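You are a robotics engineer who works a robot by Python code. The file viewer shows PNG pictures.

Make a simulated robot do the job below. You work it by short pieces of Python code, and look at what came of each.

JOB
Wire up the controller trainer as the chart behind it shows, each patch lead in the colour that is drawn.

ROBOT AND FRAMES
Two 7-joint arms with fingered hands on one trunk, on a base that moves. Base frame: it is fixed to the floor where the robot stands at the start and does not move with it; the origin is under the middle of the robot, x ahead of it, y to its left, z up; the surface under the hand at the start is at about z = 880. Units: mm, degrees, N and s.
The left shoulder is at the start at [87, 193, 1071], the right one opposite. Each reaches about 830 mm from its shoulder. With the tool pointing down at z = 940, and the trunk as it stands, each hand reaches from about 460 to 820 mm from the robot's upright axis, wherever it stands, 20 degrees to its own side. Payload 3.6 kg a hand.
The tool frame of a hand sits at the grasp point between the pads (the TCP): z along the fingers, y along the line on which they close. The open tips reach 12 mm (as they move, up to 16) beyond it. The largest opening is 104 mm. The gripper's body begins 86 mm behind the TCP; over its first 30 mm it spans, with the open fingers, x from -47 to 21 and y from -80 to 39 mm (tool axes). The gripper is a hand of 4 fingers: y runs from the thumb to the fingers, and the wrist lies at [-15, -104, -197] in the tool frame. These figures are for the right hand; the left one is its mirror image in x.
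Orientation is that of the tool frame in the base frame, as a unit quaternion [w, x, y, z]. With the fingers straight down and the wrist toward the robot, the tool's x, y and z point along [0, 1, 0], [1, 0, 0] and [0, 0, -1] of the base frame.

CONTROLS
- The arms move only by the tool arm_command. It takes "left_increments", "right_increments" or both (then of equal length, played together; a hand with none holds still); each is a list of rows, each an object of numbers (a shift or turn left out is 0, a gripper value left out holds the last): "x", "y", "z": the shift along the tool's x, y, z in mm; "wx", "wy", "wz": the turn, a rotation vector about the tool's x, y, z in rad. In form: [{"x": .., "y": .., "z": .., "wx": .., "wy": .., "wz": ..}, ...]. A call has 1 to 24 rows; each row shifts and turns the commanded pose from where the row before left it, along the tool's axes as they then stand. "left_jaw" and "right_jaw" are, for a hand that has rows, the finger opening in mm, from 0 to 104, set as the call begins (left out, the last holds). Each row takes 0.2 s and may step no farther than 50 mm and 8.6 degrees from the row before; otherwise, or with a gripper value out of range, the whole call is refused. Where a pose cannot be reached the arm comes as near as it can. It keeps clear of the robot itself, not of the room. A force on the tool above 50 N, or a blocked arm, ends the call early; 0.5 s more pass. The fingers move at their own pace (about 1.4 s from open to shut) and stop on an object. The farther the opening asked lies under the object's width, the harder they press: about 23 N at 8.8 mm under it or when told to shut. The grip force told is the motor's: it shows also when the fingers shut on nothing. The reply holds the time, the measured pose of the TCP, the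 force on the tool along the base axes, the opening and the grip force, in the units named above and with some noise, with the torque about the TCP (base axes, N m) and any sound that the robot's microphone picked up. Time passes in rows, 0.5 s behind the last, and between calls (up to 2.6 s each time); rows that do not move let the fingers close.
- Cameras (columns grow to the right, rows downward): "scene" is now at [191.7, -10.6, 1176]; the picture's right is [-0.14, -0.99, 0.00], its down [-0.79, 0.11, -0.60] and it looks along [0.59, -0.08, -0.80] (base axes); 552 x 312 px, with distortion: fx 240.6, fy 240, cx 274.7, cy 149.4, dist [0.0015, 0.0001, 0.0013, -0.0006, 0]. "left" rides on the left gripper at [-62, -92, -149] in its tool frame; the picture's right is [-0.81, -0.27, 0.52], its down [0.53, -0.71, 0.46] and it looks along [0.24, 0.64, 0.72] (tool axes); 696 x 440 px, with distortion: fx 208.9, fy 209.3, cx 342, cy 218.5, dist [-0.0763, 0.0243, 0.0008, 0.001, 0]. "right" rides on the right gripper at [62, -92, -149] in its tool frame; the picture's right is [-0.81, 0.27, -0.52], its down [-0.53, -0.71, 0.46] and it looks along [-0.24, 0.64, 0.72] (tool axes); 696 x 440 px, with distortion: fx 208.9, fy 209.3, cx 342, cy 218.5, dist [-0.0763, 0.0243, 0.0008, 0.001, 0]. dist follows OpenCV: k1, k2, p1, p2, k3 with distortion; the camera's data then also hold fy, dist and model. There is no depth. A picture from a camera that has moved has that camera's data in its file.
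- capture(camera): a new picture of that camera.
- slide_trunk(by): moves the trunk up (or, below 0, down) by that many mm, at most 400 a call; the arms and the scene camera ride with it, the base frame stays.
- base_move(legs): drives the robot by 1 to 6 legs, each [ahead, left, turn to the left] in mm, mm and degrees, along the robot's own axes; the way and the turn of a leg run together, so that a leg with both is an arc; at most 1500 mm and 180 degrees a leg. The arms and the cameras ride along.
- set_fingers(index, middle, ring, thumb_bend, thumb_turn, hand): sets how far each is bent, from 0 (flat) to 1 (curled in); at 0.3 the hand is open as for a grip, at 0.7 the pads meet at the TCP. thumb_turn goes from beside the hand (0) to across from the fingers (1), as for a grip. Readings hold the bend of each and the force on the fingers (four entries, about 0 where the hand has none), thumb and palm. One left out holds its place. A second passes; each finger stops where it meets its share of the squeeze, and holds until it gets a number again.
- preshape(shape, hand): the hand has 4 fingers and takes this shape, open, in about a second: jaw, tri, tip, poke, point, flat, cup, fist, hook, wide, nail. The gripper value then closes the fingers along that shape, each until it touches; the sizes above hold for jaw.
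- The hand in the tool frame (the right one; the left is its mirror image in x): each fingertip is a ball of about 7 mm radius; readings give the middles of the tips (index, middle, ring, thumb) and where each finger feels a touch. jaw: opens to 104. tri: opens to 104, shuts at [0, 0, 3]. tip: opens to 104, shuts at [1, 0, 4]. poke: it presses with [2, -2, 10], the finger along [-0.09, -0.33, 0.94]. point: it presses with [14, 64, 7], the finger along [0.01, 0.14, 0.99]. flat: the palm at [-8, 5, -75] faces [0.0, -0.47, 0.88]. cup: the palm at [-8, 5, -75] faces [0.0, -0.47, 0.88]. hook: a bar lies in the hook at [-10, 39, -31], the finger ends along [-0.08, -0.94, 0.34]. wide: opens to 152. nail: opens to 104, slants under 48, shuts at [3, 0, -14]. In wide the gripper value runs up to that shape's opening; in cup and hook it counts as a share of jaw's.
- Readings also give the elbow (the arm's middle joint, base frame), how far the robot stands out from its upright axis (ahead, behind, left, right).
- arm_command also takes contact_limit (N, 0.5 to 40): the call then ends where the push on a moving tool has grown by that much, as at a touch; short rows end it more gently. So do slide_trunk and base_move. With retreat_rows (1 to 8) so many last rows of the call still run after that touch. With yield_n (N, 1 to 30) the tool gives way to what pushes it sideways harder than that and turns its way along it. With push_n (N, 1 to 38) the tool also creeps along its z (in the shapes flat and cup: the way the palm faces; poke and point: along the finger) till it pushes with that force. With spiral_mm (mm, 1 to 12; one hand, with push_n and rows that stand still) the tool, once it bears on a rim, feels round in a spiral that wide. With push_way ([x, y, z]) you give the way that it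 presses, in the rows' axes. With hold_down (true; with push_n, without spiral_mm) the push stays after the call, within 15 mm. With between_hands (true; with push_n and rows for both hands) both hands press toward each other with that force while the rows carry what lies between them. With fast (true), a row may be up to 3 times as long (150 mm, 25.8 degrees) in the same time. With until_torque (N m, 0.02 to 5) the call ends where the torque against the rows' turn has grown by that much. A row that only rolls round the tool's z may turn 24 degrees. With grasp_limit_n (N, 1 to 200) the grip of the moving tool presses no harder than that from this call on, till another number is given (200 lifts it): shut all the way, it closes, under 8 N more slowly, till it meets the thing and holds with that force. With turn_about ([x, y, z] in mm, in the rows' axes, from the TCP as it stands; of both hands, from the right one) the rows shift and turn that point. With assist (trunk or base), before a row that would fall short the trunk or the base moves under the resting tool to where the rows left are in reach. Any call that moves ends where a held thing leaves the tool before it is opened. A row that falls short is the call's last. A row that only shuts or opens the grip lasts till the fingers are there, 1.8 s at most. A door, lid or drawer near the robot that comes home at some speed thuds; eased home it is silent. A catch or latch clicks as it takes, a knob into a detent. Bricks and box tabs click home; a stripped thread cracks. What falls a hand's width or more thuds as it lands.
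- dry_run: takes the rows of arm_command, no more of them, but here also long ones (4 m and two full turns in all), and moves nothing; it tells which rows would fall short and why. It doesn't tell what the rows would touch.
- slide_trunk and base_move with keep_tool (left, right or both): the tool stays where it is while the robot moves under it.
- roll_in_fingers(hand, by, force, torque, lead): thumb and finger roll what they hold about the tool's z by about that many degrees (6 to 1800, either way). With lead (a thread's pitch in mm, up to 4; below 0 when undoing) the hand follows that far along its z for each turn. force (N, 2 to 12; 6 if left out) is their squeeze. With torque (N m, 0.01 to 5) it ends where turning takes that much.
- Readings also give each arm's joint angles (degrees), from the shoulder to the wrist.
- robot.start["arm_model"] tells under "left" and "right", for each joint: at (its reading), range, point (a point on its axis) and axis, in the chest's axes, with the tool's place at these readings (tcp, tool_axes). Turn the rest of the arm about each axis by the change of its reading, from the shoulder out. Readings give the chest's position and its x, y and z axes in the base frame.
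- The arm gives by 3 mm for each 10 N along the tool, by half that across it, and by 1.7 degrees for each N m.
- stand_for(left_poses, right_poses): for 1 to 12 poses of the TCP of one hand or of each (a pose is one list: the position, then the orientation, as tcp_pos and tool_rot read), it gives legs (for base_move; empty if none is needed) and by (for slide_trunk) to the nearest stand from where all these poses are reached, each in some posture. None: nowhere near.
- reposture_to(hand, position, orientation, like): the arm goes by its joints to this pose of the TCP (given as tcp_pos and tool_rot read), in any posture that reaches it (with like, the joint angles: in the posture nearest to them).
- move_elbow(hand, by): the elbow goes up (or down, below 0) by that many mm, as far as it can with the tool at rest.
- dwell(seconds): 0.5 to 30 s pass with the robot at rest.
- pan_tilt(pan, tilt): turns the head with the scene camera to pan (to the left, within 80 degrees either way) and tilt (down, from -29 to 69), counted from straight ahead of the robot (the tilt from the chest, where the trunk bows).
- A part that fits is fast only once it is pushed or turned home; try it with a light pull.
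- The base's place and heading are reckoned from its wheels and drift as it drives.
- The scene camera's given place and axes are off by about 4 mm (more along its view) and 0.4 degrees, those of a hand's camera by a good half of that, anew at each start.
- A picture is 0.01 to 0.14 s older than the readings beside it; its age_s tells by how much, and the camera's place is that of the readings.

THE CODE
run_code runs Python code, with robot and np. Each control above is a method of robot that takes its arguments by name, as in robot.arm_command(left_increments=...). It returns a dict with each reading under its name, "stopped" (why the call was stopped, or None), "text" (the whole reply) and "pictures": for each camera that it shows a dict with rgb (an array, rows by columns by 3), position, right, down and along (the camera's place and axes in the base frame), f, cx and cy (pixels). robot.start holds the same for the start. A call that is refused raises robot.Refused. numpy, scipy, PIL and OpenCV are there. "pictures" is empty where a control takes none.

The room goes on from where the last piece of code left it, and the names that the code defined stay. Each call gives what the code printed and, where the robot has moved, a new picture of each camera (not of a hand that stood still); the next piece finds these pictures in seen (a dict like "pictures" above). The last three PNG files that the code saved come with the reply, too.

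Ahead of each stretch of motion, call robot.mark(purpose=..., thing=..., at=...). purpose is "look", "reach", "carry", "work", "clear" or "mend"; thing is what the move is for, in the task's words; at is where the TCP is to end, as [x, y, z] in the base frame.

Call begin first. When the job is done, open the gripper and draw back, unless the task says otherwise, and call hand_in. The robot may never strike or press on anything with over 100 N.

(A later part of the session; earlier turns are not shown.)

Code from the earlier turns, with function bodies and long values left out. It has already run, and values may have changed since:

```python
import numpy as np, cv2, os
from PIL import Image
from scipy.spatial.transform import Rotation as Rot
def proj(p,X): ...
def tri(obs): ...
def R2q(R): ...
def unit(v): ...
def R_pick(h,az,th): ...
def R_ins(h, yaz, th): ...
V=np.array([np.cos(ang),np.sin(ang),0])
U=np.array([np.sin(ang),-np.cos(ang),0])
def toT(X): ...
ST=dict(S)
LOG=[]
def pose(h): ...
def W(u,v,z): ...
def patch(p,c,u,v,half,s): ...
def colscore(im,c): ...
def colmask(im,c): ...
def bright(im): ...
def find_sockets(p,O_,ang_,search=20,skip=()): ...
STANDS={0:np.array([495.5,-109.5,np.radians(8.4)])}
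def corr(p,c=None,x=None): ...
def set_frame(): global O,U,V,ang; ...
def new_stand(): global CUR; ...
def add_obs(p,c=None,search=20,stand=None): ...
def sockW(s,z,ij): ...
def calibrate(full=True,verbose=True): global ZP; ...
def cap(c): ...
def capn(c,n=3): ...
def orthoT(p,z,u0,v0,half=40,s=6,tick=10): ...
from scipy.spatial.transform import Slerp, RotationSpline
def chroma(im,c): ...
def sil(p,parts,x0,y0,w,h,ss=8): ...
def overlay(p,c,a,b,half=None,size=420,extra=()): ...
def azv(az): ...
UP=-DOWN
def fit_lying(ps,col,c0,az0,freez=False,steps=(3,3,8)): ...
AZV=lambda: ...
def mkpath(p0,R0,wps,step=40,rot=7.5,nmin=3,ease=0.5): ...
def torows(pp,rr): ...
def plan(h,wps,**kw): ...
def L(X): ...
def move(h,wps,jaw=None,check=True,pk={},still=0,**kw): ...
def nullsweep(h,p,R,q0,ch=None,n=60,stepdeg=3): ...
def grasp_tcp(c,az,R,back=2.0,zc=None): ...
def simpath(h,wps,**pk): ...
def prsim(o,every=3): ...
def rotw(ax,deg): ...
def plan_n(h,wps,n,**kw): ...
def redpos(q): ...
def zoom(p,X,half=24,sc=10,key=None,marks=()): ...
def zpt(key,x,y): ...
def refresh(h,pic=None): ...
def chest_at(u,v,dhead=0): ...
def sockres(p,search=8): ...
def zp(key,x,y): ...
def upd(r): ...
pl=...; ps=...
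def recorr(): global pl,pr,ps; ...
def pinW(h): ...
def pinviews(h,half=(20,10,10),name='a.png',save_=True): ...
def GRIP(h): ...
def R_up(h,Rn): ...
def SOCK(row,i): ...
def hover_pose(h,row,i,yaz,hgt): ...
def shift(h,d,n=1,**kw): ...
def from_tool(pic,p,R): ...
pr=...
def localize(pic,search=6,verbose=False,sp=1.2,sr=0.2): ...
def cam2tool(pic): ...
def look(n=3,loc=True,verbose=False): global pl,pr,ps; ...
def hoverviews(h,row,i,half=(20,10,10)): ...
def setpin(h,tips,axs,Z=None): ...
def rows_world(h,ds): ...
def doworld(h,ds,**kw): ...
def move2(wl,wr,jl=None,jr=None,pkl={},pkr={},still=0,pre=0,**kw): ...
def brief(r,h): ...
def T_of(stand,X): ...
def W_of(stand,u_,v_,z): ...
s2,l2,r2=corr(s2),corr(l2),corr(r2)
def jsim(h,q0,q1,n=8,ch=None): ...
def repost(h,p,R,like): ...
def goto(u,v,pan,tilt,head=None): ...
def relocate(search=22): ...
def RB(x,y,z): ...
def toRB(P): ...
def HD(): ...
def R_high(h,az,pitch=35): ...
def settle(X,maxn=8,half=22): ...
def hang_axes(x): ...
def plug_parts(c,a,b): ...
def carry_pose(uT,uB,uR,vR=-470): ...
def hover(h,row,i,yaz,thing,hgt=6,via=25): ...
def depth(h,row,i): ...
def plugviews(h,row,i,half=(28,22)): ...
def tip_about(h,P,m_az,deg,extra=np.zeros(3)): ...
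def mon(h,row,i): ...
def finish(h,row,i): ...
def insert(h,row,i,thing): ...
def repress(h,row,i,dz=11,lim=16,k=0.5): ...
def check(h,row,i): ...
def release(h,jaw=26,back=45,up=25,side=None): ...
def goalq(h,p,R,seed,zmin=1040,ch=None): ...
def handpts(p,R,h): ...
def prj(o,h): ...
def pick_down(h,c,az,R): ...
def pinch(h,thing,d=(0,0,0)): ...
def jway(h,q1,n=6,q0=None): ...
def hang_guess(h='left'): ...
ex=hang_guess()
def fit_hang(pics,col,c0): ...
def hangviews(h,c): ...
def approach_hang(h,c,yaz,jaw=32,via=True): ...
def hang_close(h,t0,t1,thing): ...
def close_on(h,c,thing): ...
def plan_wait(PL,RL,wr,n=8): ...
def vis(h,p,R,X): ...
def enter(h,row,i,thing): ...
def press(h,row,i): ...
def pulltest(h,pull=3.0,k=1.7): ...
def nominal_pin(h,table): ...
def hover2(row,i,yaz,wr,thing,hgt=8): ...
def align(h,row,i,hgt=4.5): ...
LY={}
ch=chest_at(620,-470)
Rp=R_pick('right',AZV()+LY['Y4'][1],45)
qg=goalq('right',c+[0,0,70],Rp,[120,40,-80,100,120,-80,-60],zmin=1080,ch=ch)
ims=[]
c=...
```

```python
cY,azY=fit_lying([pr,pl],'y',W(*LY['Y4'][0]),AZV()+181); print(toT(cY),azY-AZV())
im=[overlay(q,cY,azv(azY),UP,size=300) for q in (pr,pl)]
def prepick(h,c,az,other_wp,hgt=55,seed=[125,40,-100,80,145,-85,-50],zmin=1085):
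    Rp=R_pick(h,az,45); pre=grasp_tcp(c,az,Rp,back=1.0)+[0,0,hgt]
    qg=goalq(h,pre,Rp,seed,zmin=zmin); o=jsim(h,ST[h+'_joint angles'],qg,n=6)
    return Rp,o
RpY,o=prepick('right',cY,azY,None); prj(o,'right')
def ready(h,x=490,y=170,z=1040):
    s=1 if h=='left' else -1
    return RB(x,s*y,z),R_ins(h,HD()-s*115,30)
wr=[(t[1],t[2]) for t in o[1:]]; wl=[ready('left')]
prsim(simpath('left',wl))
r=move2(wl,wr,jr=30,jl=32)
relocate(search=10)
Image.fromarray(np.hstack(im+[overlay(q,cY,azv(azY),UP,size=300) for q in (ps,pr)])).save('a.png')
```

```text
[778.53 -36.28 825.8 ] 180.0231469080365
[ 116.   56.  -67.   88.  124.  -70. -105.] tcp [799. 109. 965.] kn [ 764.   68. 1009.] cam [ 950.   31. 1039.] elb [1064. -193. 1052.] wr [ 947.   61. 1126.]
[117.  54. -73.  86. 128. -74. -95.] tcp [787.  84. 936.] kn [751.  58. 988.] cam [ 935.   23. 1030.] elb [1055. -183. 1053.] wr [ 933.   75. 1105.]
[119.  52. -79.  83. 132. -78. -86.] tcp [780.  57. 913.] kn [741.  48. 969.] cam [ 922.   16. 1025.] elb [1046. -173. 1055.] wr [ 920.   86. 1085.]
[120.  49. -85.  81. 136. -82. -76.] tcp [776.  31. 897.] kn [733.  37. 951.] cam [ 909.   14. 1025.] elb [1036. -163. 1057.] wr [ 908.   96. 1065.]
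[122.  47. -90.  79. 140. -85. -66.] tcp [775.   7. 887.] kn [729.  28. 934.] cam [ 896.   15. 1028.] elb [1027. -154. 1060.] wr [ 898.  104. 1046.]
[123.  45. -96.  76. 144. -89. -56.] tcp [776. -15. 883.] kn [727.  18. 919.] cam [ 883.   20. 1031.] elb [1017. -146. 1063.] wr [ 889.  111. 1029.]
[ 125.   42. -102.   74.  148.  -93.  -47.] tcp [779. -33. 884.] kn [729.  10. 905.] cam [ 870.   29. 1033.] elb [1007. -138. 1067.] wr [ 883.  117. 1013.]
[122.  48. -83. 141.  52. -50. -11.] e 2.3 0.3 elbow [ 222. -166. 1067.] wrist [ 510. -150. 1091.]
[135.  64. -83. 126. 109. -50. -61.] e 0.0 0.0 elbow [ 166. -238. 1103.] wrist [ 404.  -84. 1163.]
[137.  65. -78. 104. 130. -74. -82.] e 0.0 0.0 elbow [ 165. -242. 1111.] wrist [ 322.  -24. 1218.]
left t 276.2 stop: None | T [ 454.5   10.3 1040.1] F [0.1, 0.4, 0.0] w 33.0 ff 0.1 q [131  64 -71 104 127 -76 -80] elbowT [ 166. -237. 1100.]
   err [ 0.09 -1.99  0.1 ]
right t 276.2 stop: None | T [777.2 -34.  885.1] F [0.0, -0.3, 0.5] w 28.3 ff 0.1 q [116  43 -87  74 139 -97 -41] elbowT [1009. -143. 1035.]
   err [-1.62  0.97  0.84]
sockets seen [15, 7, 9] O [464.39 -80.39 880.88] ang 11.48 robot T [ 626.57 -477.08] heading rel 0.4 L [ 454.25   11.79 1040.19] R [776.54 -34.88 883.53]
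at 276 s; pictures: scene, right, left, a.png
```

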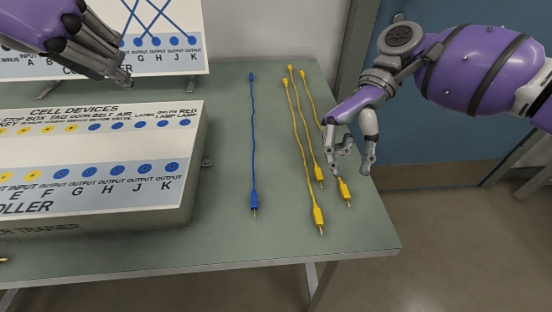

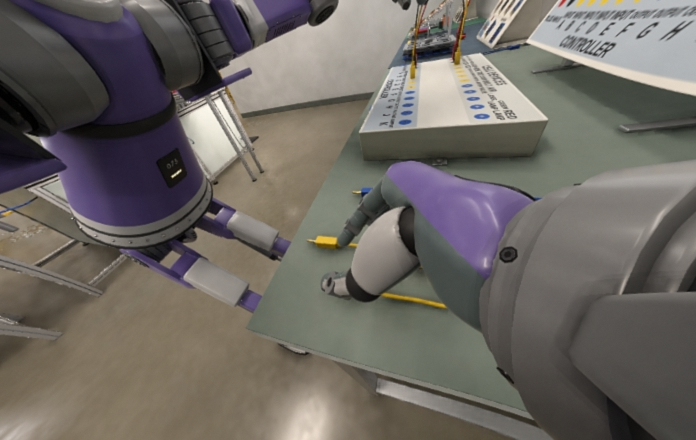

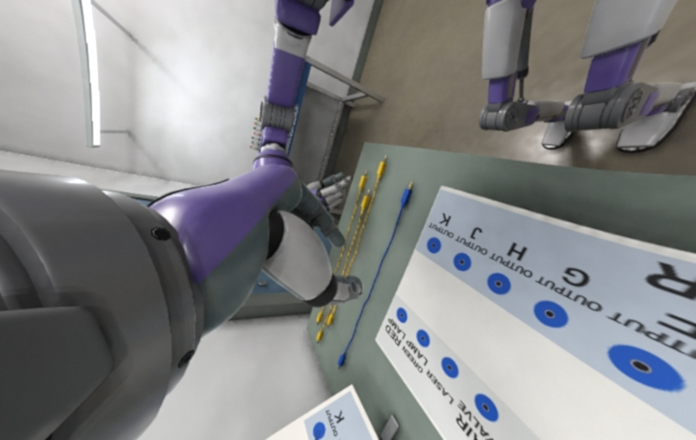

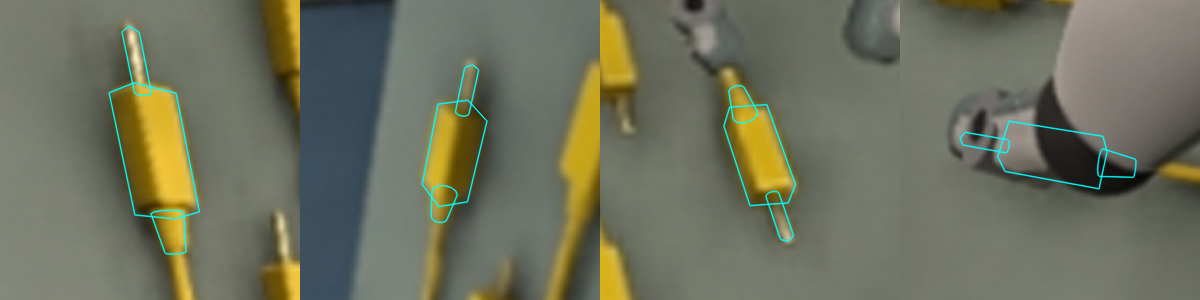

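```python
TH={'left':46,'right':45}
d=pick_down('right',cY,azY,RpY)
if abs(d[0])<4 and abs(d[1])<4 and d[2]<5.6: r=pinch('right','yellow plug',d=[0,0,-0.6])
def lift_plan(h,P_,az,pitch=25,mid=None):
    refresh(h); p,R=pose(h); Rh=R_high(h,az,pitch)
    Rm=Slerp([0,1],Rot.from_matrix([R,Rh]))([0.7]).as_matrix()[0]
    w=[(p+[0,0,50],R),(mid if mid is not None else p+[0,0,400]+60*V,Rm),(P_,Rh)]
    prsim(simpath(h,w,step=35),4); return w
wr=lift_plan('right',RB(520,95,1385),145,mid=W(740,40,1270))
```

```text
right t 277.2 stop: None | T [780.5 -29.1 840.2] F [0.0, 0.3, 0.6] w 28.3 ff 0.0 q [111  41 -87  70 136 -96 -45] elbowT [1004. -140. 1018.]
   err [ 2.79 -1.02 -1.16] deg 0.23
right t 278.6 stop: stopped in row 4 (right hand): the force on the tool changed by as much as was asked; the commanded pose now lies on the row's line, as far along as the tool got | T [778.3 -29.6 831.5] F [0.3, 0.5, 0.3] w 29.2 ff 0.0 q [112  40 -89  70 137 -95 -46] elbowT [ 999. -137. 1016.]
   err [1.79 1.08 3.64] deg 0.68
finger forces [0.0, 0.0, 0.1, 0.0, 0.1, 0.0]
grip - plug (along, across, z) [-1.84  1.95  4.12]
right t 280.7 stop: None | T [778.4 -29.6 831.4] F [-1.0, -1.0, -0.5] w 6.7 ff 9.7 q [112  40 -89  70 137 -95 -47] elbowT [ 999. -137. 1016.]
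[[2.1, 11.9, 4.0], [-7.8, -3.2, -56.6], [-24.2, -5.9, -64.8], [-0.3, -9.6, 2.6]] [9.7, 0.0, 0.1, 0.1, 9.6, 0.1]
[113.  41. -88.  70. 138. -96. -45.] e 0.0 0.0 elbow [1001. -138. 1022.] wrist [883. 122. 980.]
[ 125.   42.  -84.   69.  148. -103.  -28.] e 0.0 0.0 elbow [1006. -137. 1077.] wrist [ 900.  130. 1108.]
[ 140.   32.  -87.   47.  161. -112.  -14.] e 1.4 0.2 elbow [ 960. -121. 1148.] wrist [ 914.  151. 1236.]
[ 147.   24.  -78.   32.  161. -112.    4.] e 20.5 3.0 elbow [ 921. -118. 1189.] wrist [ 913.  138. 1325.]
[ 152.   17.  -74.   29.  161. -103.   17.] e 34.1 2.9 elbow [ 881. -121. 1219.] wrist [ 849.  117. 1380.]
[155.   6. -75.  29. 161. -87.  25.] e 44.8 3.4 elbow [ 821. -126. 1238.] wrist [ 735.   94. 1406.]
at 281 s; pictures: scene, right, a.png
```

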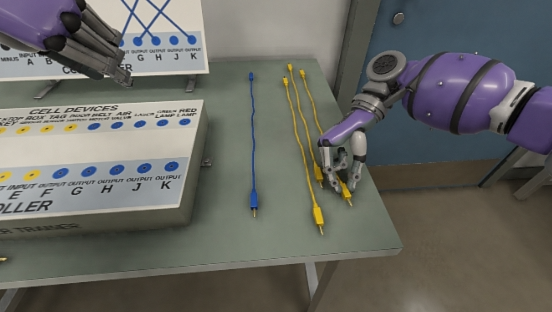

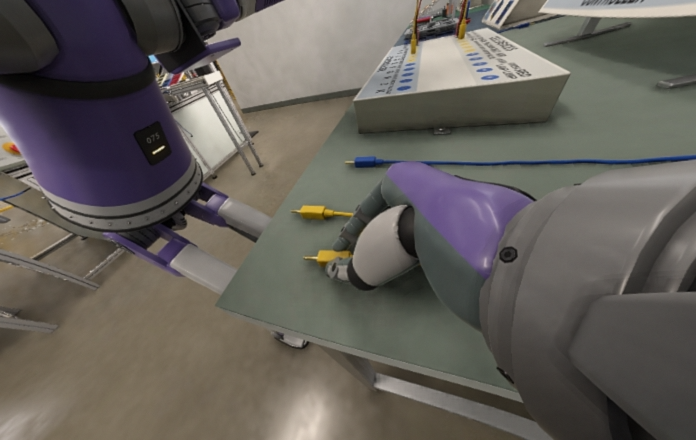

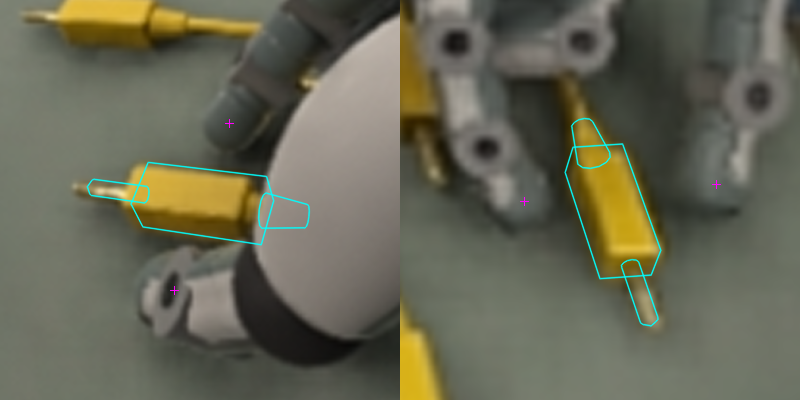

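```python
def lift_plan(h,P_,az,pitch,mid,azm,pm=28):
    refresh(h); p,R=pose(h)
    w=[(p+[0,0,50],R),(mid,R_high(h,azm,pm)),(P_,R_high(h,az,pitch))]
    prsim(simpath(h,w,step=35),4); rows=plan(h,w,step=35); print(len(rows),robot.dry_run(**{h+'_increments':rows[:24]})['text'][:200]); return w
wr=lift_plan('right',RB(545,110,1385),75,35,W(735,10,1270),120)
```

```text
[116.  42. -87.  72. 139. -98. -42.] e 0.0 0.0 elbow [1005. -139. 1036.] wrist [ 883.  122. 1012.]
[126.  50. -82.  77. 153. -93. -17.] e 0.0 0.0 elbow [1040. -166. 1079.] wrist [ 935.  100. 1123.]
[138.  54. -79.  78. 160. -82.   8.] e 0.0 0.0 elbow [1053. -186. 1123.] wrist [ 961.   65. 1235.]
[150.  55. -81.  82. 156. -65.  34.] e 0.0 0.0 elbow [1058. -207. 1162.] wrist [ 953.   13. 1317.]
[167.  48. -91.  92. 130. -38.  74.] e 0.0 0.0 elbow [1030. -217. 1226.] wrist [ 847.  -48. 1374.]
[167.  24. -83.  87.  77. -47. 132.] e 0.0 0.0 elbow [ 919. -173. 1274.] wrist [ 677.  -84. 1404.]
22 every row is in reach
right fingertips at the last pose, as now bent (base frame): [[645.0, -564.0, 1383.0], [627.0, -624.0, 1384.0], [624.0, -635.0, 1369.0], [624.0, -564.0, 1381.0]]
at 281 s; pictures: scene
```

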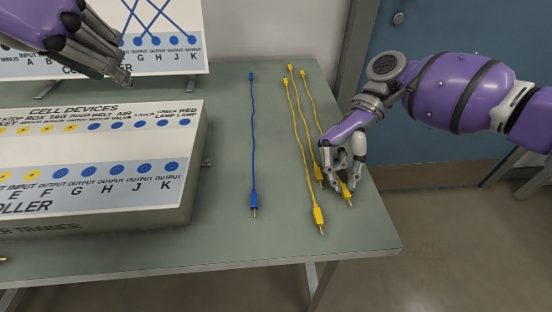

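```python
robot.mark(purpose="carry", thing="yellow patch lead", at=L(wr[-1][0]))
r=move('right',wr,pk=dict(step=35))
def hang_look(hold):
    global ex
    upd(robot.dwell(seconds=4.0)); look(1,loc=False); ex=hang_guess(hold); settle(ex,half=30); look()
    Image.fromarray(np.hstack([zoom(ps,ex,half=40,sc=5,key=0,marks=[ex]),zoom(pr if hold=='left' else pl,ex,half=40,sc=5,key=1,marks=[ex])])).save('a.png')
hang_look('right')
```

```text
right t 286.2 stop: None | T [ 511.8   65.6 1381.4] F [0.1, -0.2, -0.1] w 8.0 ff 9.4 q [154  21 -65  88  67 -60 128] elbowT [ 903. -134. 1232.]
   err [-1.6   0.48 -3.6 ] deg 0.30
settled after 8 131.16928
at 298 s; pictures: scene, right, a.png
```

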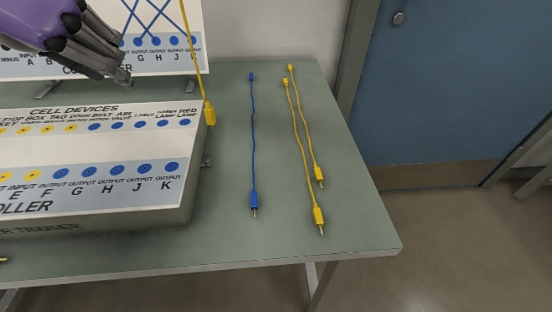

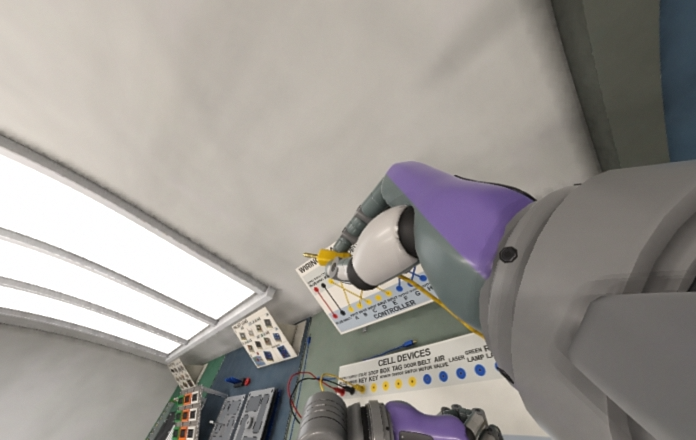

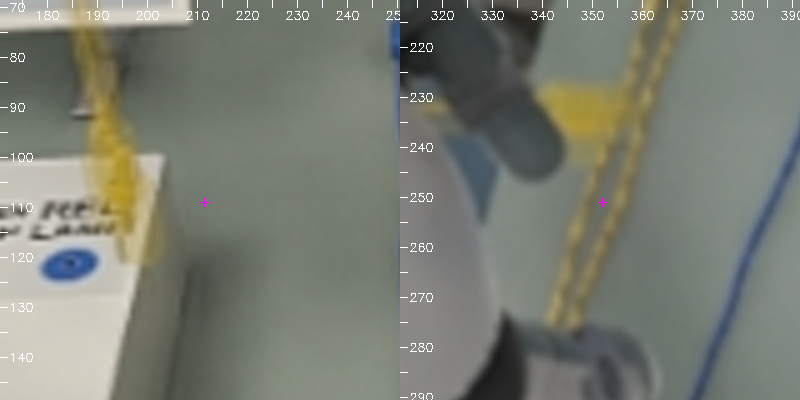

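```python
def settle(X,maxn=12,half=30):
    uv=proj(ps,X)[0].astype(int); sl=(slice(max(uv[1]-half,0),uv[1]+half),slice(max(uv[0]-half,0),uv[0]+half))
    f=lambda q:cv2.GaussianBlur(q['rgb'][sl].astype(np.float32),(0,0),0.8)
    ds=[]
    for k in range(maxn):
        a=f(cap('scene')); upd(robot.dwell(seconds=0.5)); d=np.abs(a-f(cap('scene'))).max(); ds.append(int(d))
        if d<12: break
        upd(robot.dwell(seconds=1.0 if d<40 else 2.5))
    print('settle',ds,ST['time'])
settle(ex); look()
Image.fromarray(np.hstack([zoom(ps,ex,half=40,sc=5,key=0,marks=[ex]),zoom(pl,ex,half=40,sc=5,key=1,marks=[ex])])).save('a.png')
```

```text
settle [82, 2] 305.1
at 305 s; pictures: scene, a.png
```

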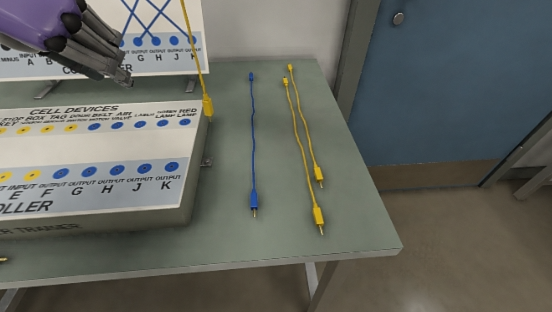

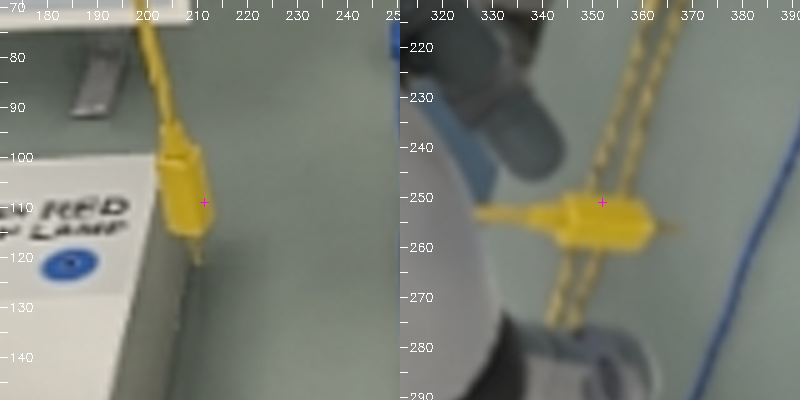

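```python
X,res=tri([zpt(0,186,192),zpt(1,607,222)]); print(toRB(X),res); c2=X
robot.mark(purpose="reach", thing="yellow lead's second plug", at=L(c2))
r=approach_hang('left',c2,HD()-107)
```

```text
[535.81  70.77 954.92] [array([-0.1,  0.3]), array([-0.4,  0.1])]
left t 307.2 stop: None | T [553.9  57.5 957.8] F [-0.1, -0.2, -0.6] w 33.0 ff 0.1 q [121  58 -79 119  96 -42 -64] elbowT [ 184. -205. 1064.]
   err [ 1.3  -1.27 -1.05] deg 0.25
settle [10] 309.0
at 310 s; pictures: scene, left, a.png
```

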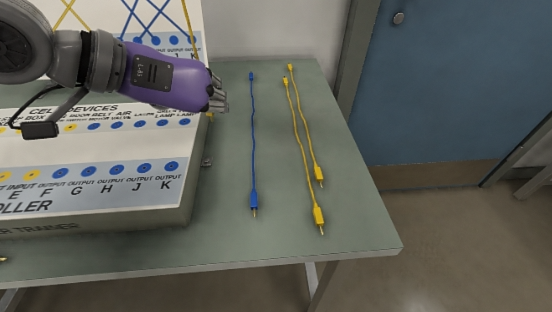

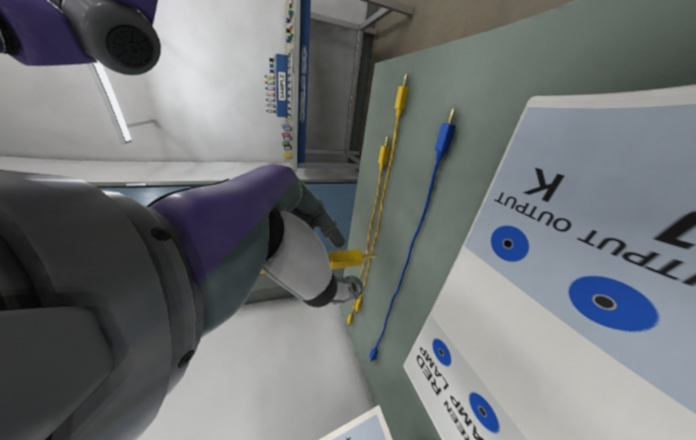

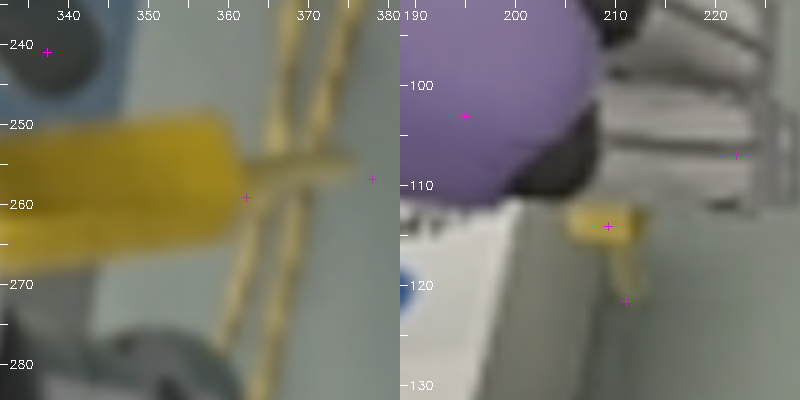

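```python
def hang_close(h,t0,t1,thing):
    tip,res=tri([zpt(0,*t0),zpt(1,*t1)]); p,R=pose(h); c=tip+[0,0,31]; e=unit(np.r_[R[:2,2],0]); d=c-(p+R@np.array([0,-1,3.5]))
    print(res,'plug - grip (e,y,z)',np.array([d@e,d@R[:,1],d[2]]))
    if np.linalg.norm(d)>8: print('TOO FAR'); return
    r=close_on(h,c,thing); look(); nominal_pin(h,False); pinviews(h)
hang_close('left',(360,163),(632,303),"yellow lead's second plug")
nominal_pin('right',True)
def carry_plan(uT,uB,uR,vR=-470,zl=1050,zr=1020,n=8):
    PR,RR=RB(120-vR,-(uT+45-uR),zr),R_ins('right',HD()+120,45)
    PL,RL=RB(-72-vR,-(uB-15-uR),zl),R_ins('left',HD()-122,45)
    out={}
    for h,P,R,seed,zm in (('left',PL,RL,[125,45,-75,130,90,-45,-45],1100),('right',PR,RR,[120,40,-75,95,110,-50,-85],1090)):
        q=goalq(h,P,R,seed,zmin=zm); out[h]=jsim(h,ST[h+'_joint angles'],q,n=n)
    for a,b in zip(out['left'],out['right']):
        print('L',toRB(a[1]).round(),'R',toRB(b[1]).round(),'d',int(np.linalg.norm(a[1]-b[1])),'qR',np.round(b[0]),'qL',np.round(a[0]))
    return [(t[1],t[2]) for t in out['left'][1:]],[(t[1],t[2]) for t in out['right'][1:]]
wl,wr=carry_plan(132,88,80)
```

```text
[array([ 0.2, -0.1]), array([-0. , -0.1])] plug - grip (e,y,z) [-3.54  1.4  -0.97]
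left t 312.2 stop: None | T [552.2  53.2 959. ] F [0.1, 0.1, -0.6] w 9.2 ff 19.5 q [121  59 -79 120  96 -42 -64] elbowT [ 184. -210. 1065.]
[[-1.5, 10.8, 3.8], [9.8, -2.7, -49.9], [25.2, -6.8, -57.8], [-0.2, -9.0, 2.5]]
L [531.  71. 958.] R [ 545.  112. 1381.] d 425 qR [154.  20. -65.  87.  67. -60. 128.] qL [121.  59. -79. 120.  96. -42. -64.]
L [517.  59. 974.] R [ 561.   90. 1320.] d 350 qR [151.  24. -66.  88.  74. -60.  99.] qL [122.  58. -77. 121.  97. -43. -62.]
L [502.  48. 988.] R [ 571.   62. 1261.] d 281 qR [148.  28. -68.  88.  82. -60.  71.] qL [124.  58. -76. 123.  99. -44. -61.]
L [ 486.   38. 1002.] R [ 578.   30. 1206.] d 224 qR [145.  32. -69.  89.  89. -60.  43.] qL [125.  57. -74. 125. 101. -46. -60.]
L [ 469.   30. 1014.] R [ 582.   -3. 1157.] d 185 qR [141.  36. -71.  90.  97. -60.  15.] qL [126.  57. -73. 127. 102. -47. -59.]
L [ 452.   22. 1025.] R [ 585.  -34. 1114.] d 170 qR [138.  39. -72.  90. 104. -60. -13.] qL [127.  56. -72. 128. 104. -48. -57.]
L [ 434.   16. 1035.] R [ 588.  -61. 1077.] d 177 qR [135.  43. -74.  91. 111. -60. -42.] qL [129.  56. -70. 130. 105. -49. -56.]
L [ 416.   11. 1043.] R [ 590.  -82. 1046.] d 197 qR [132.  47. -76.  91. 119. -60. -70.] qL [130.  55. -69. 132. 107. -51. -55.]
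L [ 398.    7. 1050.] R [ 590.  -97. 1020.] d 220 qR [128.  51. -77.  92. 126. -60. -98.] qL [131.  55. -67. 133. 109. -52. -54.]
at 313 s; pictures: scene, left, a.png
```

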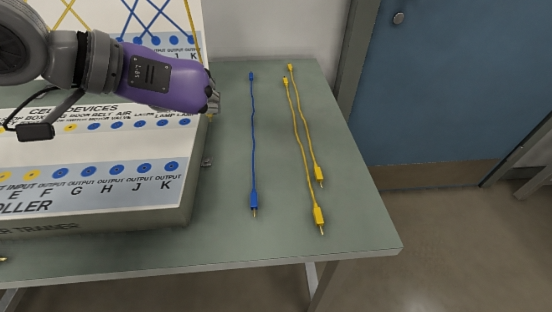

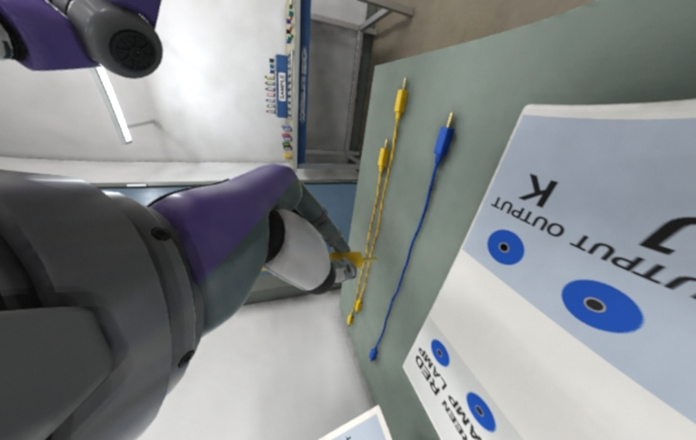

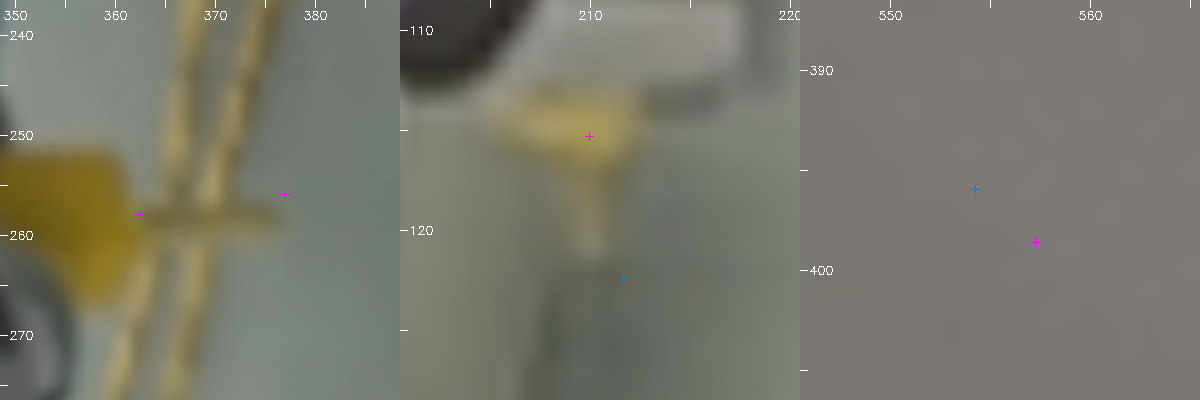

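```python
setpin('left',[(283,223),(593,275),None],[(150,221),(590,175),None])
robot.mark(purpose="carry", thing="yellow patch lead", at=L(W(132,120,930)))
r=move2(wl,wr)
if r and not r['stopped']: r=goto(80,-470,-8,40)
```

```text
left tip T [550.67  56.49 925.63] [array([ 0.1, -0.1]), array([-0.1, -0.8])] axis uv [-8.3  3.6] plane res [0.1, 1.4] tool (array([-23.49,  -1.85,  25.62]), array([-0.7 , -0.16,  0.7 ])) dir from grip [-0.71 -0.09  0.7 ]
left t 318.4 stop: None | T [ 619.1  -78.7 1048.2] F [0.1, 0.0, -0.7] w 7.4 ff 21.5 q [133  55 -71 134 109 -50 -54] elbowT [ 192. -200. 1114.]
   err [ 0.92 -2.32 -1.81]
right t 318.4 stop: None | T [ 719.6  116.1 1020.4] F [-0.4, -0.7, 0.4] w 8.3 ff 10.0 q [114  46 -56  91 113 -70 -92] elbowT [1029. -154. 1044.]
   err [2.51 0.15 0.39]
leg [ 11.1 546.5   0. ] stopped None now [  82.86 -468.67] 12.8 t 323.8
at 325 s; pictures: scene, right, left
```

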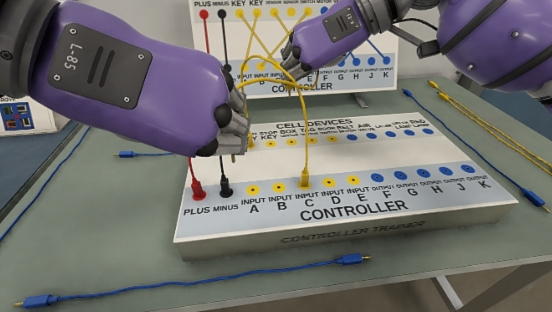

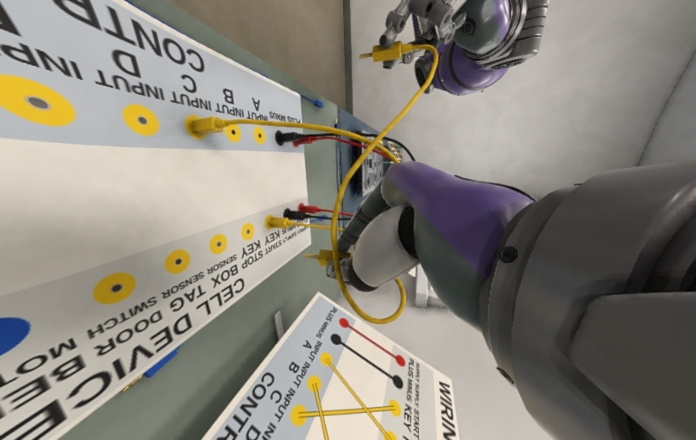

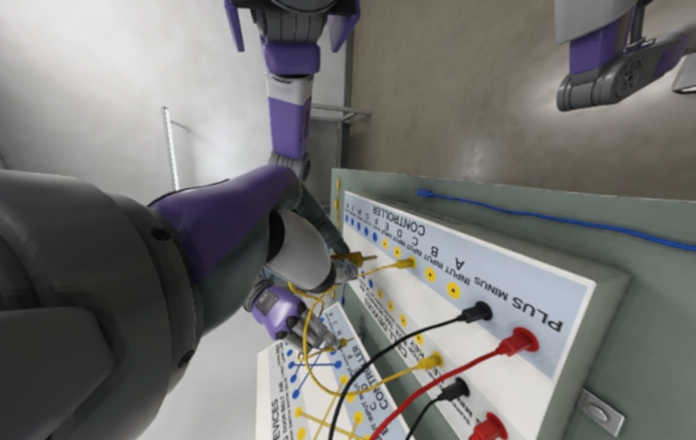

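```python
relocate(); im=pinviews('right',half=(20,10,20))
```

```text
sockets seen [18, 8, 11] O [467.45 -82.63 880.88] ang 12.10 robot T [  74.77 -472.11] heading rel 0.7 L [  69.9   -74.42 1049.77] R [ 168.84  119.4  1021.85]
at 333 s; pictures: a.png
```

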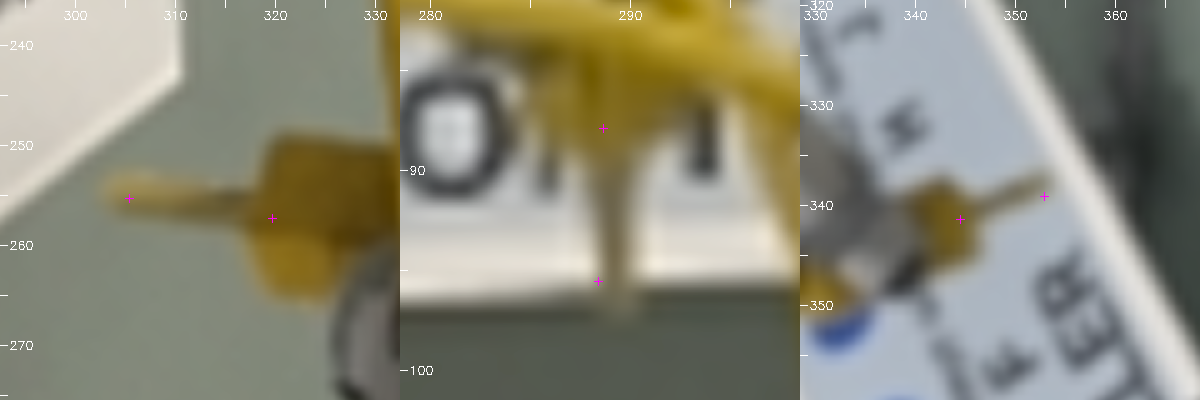

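```python
setpin('right',[(98,187),(620,322),(1058,178)],[(245,212),(612,170),(975,211)])
def hover(h,row,i,yaz,thing,hgt=8,via=25):
    hp,hR=hover_pose(h,row,i,yaz,hgt)
    robot.mark(purpose="carry", thing=thing, at=L(hp))
    r=move(h,([(hp+[0,0,via]+6*U,hR)] if via else [])+[(hp,hR)],pk=dict(step=22),still=2)
    look(); hoverviews(h,row,i,half=(20,10,20)); return r
r=hover('right',1,3,120,'yellow plug to STOP KEY')
```

```text
right tip T [168.47 122.05 983.58] [array([-0.1, -0. ]), array([-0.3, -0.5]), array([-0.3,  0.1])] axis uv [ 4.1 -3.8] plane res [0.2, -0.4, -0.5] tool (array([25.29, -0.85, 28.83]), array([ 0.77, -0.02,  0.64])) dir from grip [ 0.7  -0.04  0.71]
right t 334.2 stop: None | T [134.8 114.4 924. ] F [0.0, -0.3, 0.6] w 8.6 ff 10.1 q [100  47 -58 100 107 -53 -97] elbowT [ 481. -170.  989.]
   err [-0.4   0.18 -2.77] deg 0.43
pin tip - socket (u,v,z) [-0.07 -0.2   6.79] axis [ 0.  -0.1]
at 336 s; pictures: scene, right, a.png
```

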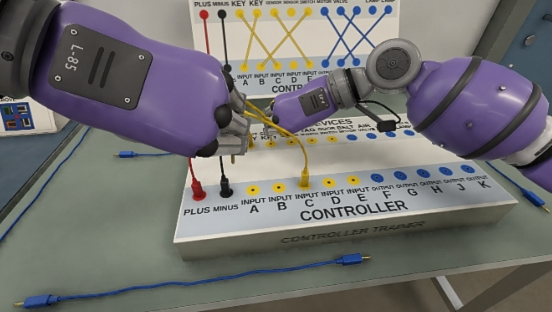

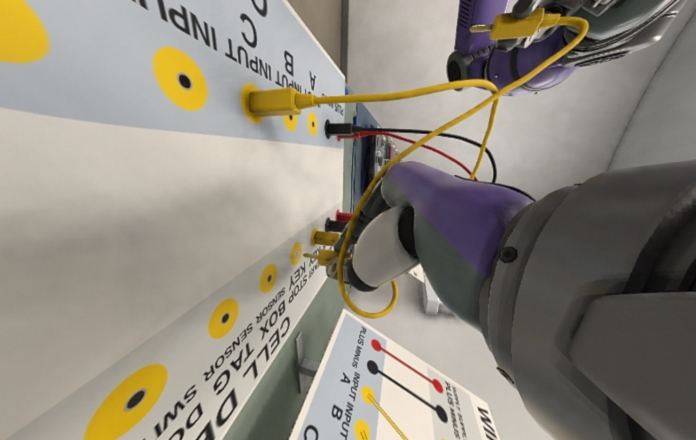

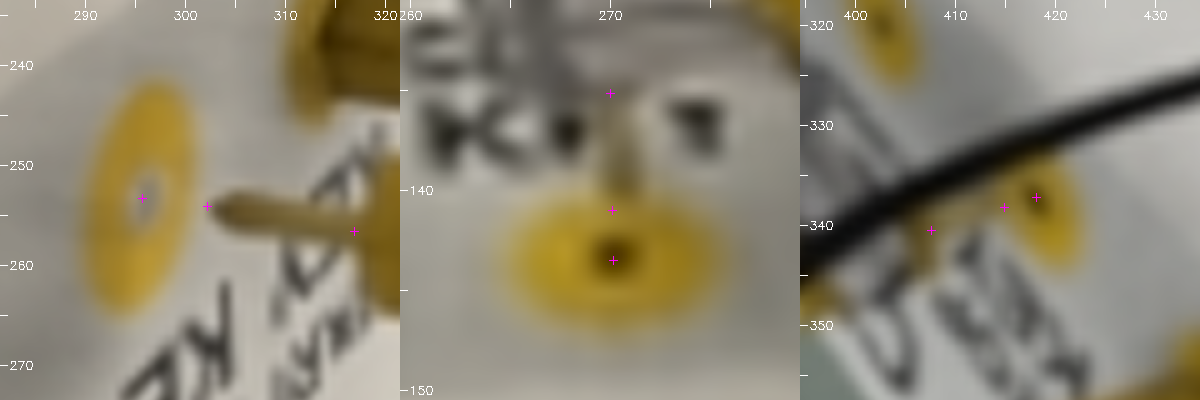

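```python
setpin('right',[(210,208),(622,207),(1003,203)],[(350,227),(617,100),None])
ok=insert('right',1,3,'yellow plug into STOP KEY')
```

```text
right tip T [132.47 119.58 888.22] [array([-0., -0.]), array([-0.2, -0. ]), array([-0.3,  0.1])] axis uv [0.2 1.8] plane res [0.2, -1.4] tool (array([25.16, -1.2 , 28.13]), array([ 0.75, -0.04,  0.66])) dir from grip [ 0.71 -0.05  0.7 ]
correct -0.4729079131879257 0.42001732443025835 -7.333639788734558 tilt [0.23 1.76]
t 337.7 stop  | moved uvz [ -0.45   0.3  -11.4 ] F uvz [-0.79 -0.34  2.3 ] Tq [0.03, 0.03, 0.02] w 8.6 ff 9.7 10.9
pin tip - socket (u,v,z) [ 0.72 -0.11 -5.1 ] axis [0.3 1.7]
   F(e,y,z) [0.1 0.9 2.3] M(e,y) [0.01 0.02] idx [ 0.1 10.5  3.8] thumb [ 0.3 -9.6  3. ] grip [ 1.4 -3.  29.8]
t 344.1 stop stopped in row 8 (right hand): the force on the tool changed by as muc | moved uvz [ 0.01 -0.92 -7.2 ] F uvz [ 1.12 -0.96  3.3 ] Tq [0.04, 0.02, -0.04] w 6.5 ff 23.0 22.9
   F(e,y,z) [-1.4 -0.5  3.3] M(e,y) [ 0.06 -0.03] idx [ 0.1 10.5  3.8] thumb [-2.3 -8.7  2.2] grip [ 0.9 -2.8 23.7]
NO SNAP
at 346 s; pictures: scene, right, a.png
```

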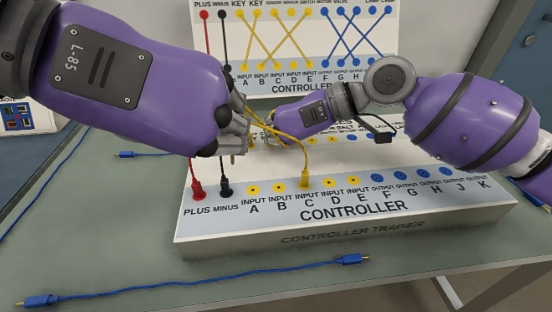

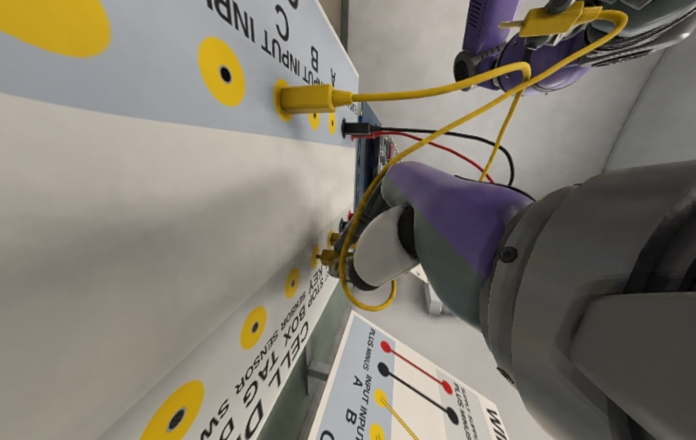

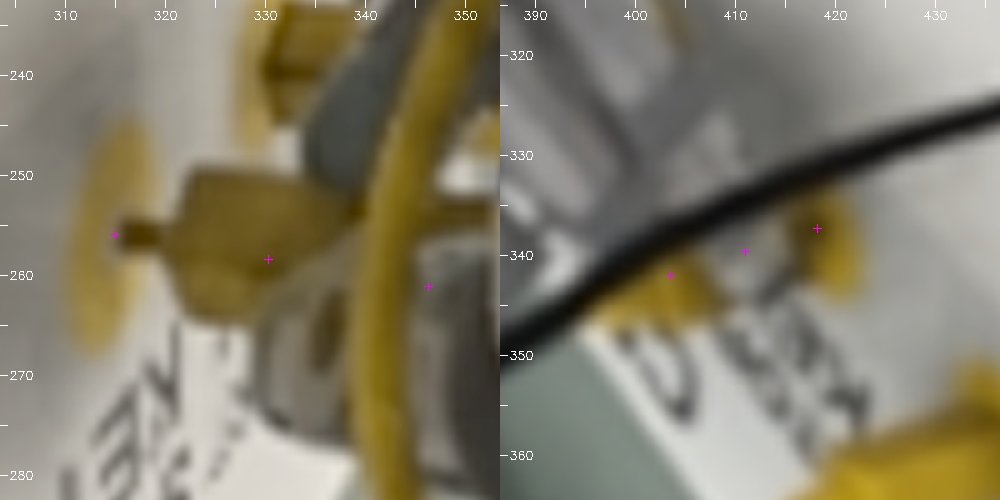

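```python
def steer_press(h,row,i,dz,bias=0.0,lim=15):
    F,M=mon(h,row,i); R=pose(h)[1]; y=unit(np.r_[R[:2,1],0]); lat=np.cross(M,UP)/0.05; lat*=min(1,2.5/max(np.linalg.norm(lat),1e-6))
    n=max(1,int(np.ceil(dz/2.4)))
    r=doworld(h,[lat]+[np.array([0,0,-dz/n])-y*bias/n]*n+[[0,0,0]]*2,contact_limit=lim); mon(h,row,i)
    return 'snap' in r['text']
snap=steer_press('right',1,3,9,bias=1.5)
look(); plugviews('right',1,3)
```

```text
F(e,y,z) [-1.4 -0.5  3.3] M(e,y) [ 0.06 -0.03] idx [ 0.1 10.5  3.8] thumb [-2.3 -8.7  2.2] grip [ 0.9 -2.8 23.6]
t 350.8 stop  | moved uvz [-0.1   1.45 -4.3 ] F uvz [-1.31 -2.79 11.8 ] Tq [0.1, 0.09, -0.01] w 6.5 ff 24.6 22.9
   F(e,y,z) [-1.7  2.5 11.8] M(e,y) [0.05 0.03] idx [ 1.5 12.2  3.6] thumb [-2.9 -7.5  1.9] grip [ 0.8 -3.6 20.3]
at 353 s; pictures: scene, right, a.png
```

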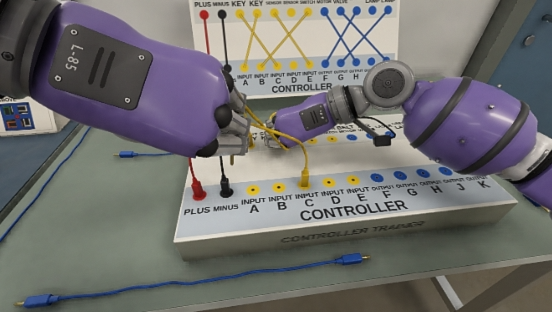

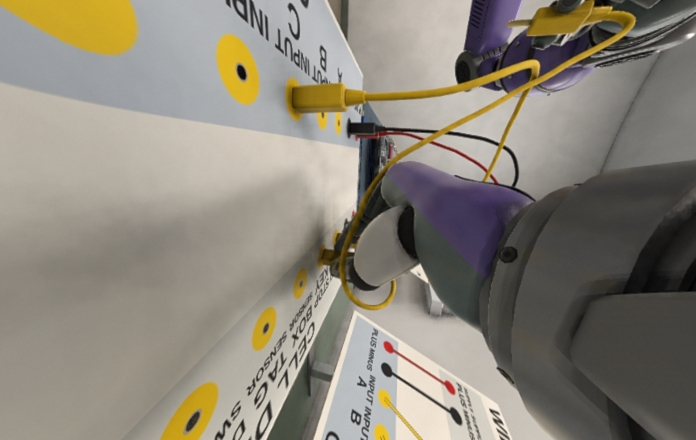

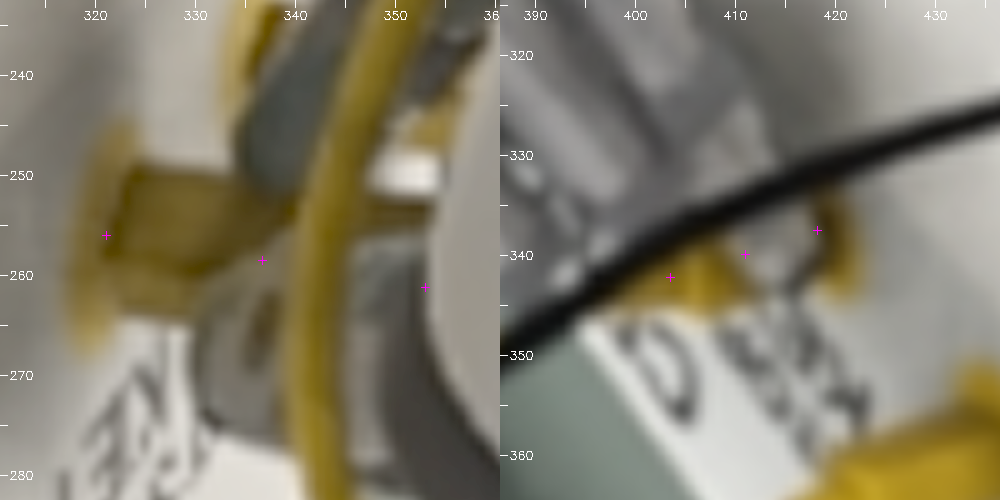

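```python
r=doworld('right',[[0,0,-2.0]]*2+[[0,0,0]]*2,contact_limit=8); mon('right',1,3)
snap='snap' in r['text']
if snap: ok=check('right',1,3)
else: look(); plugviews('right',1,3)
```

```text
t 356.4 stop  | moved uvz [ 1.68  1.17 -4.5 ] F uvz [-0.61 -1.91 12.4 ] Tq [0.09, 0.11, -0.06] w 6.5 ff 24.3 23.0
   F(e,y,z) [-1.3  1.5 12.4] M(e,y) [0.09 0.07] idx [ 1.5 12.2  3.6] thumb [-2.9 -7.5  1.9] grip [ 1.1 -3.7 16.4]
at 358 s; pictures: scene, a.png
```

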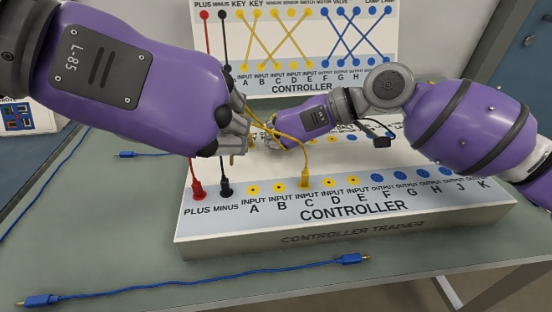

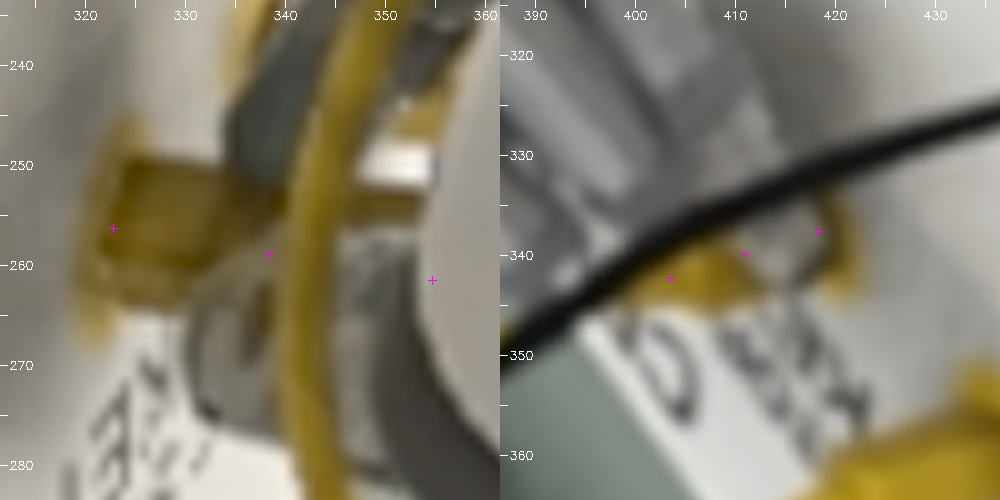

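```python
print([(l['time'],[x for x in l['text'].split('\n') if 'heard' in x]) for l in LOG[-6:]])
snap=steer_press('right',1,3,3.0,lim=7)
look(); plugviews('right',1,3)
```

```text
[(324.9, []), (334.2, []), (337.7, []), (344.1, []), (350.8, []), (356.4, [])]
   F(e,y,z) [-1.3  1.5 12.4] M(e,y) [0.09 0.07] idx [ 1.5 12.2  3.6] thumb [-2.9 -7.5  1.9] grip [ 1.2 -3.7 16.2]
t 362.9 stop  | moved uvz [ 0.15 -0.75  0.1 ] F uvz [-1.1  -4.16 15.8 ] Tq [0.17, 0.11, 0.0] w 6.6 ff 25.5 22.4
   F(e,y,z) [-3.   3.  15.8] M(e,y) [ 0.1 -0. ] idx [ 1.5 12.2  3.6] thumb [-3.  -8.3  1.8] grip [ 2.1 -2.9 15.7]
at 365 s; pictures: scene, a.png
```

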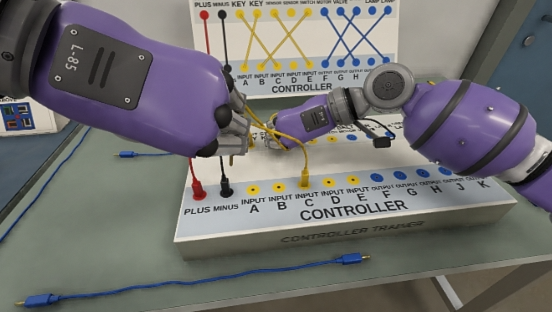

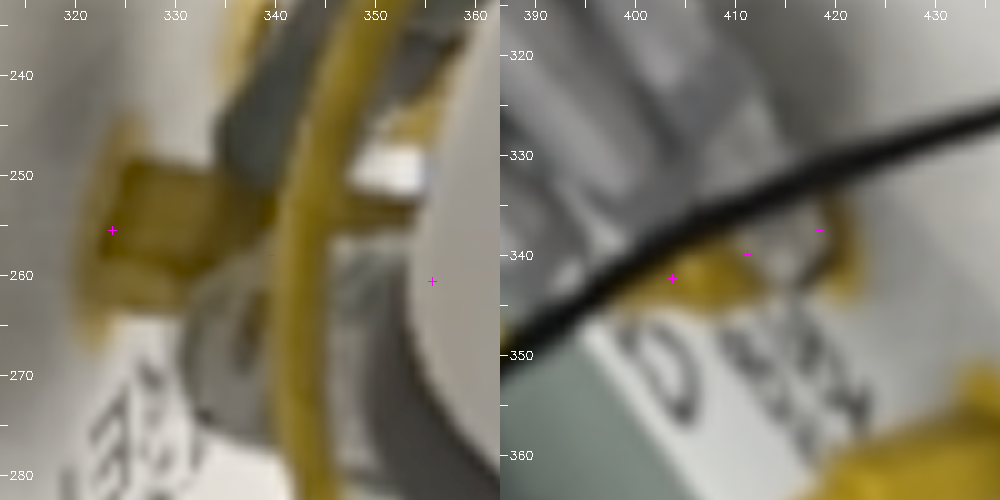

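```python
r=pulltest('right',pull=5.0); mon('right',1,3)
if r['right_ft_force'][2]>-4:
    r=doworld('right',[[0,0,1.8]]+[[0,0,0]]*2); mon('right',1,3)
look(); plugviews('right',1,3); print(depth('right',1,3))
```

```text
t 366.2 stop  | moved uvz [-0.45  0.3   1.5 ] F uvz [-2.82 -1.24  0.  ] Tq [0.05, 0.1, 0.02] w 6.5 ff 24.3 21.5
t 367.1 stop  | moved uvz [0.34 0.13 2.  ] F uvz [-3.39 -2.44 -4.2 ] Tq [-0.03, 0.07, 0.04] w 6.5 ff 24.2 20.9
   F(e,y,z) [-0.3  4.2 -4.2] M(e,y) [-0.07  0.04] idx [ 1.5 12.2  3.6] thumb [-0.6 -7.6  2.7] grip [ 1.9 -2.4 17.4]
17.643355635299486
at 369 s; pictures: scene, right, a.png
```

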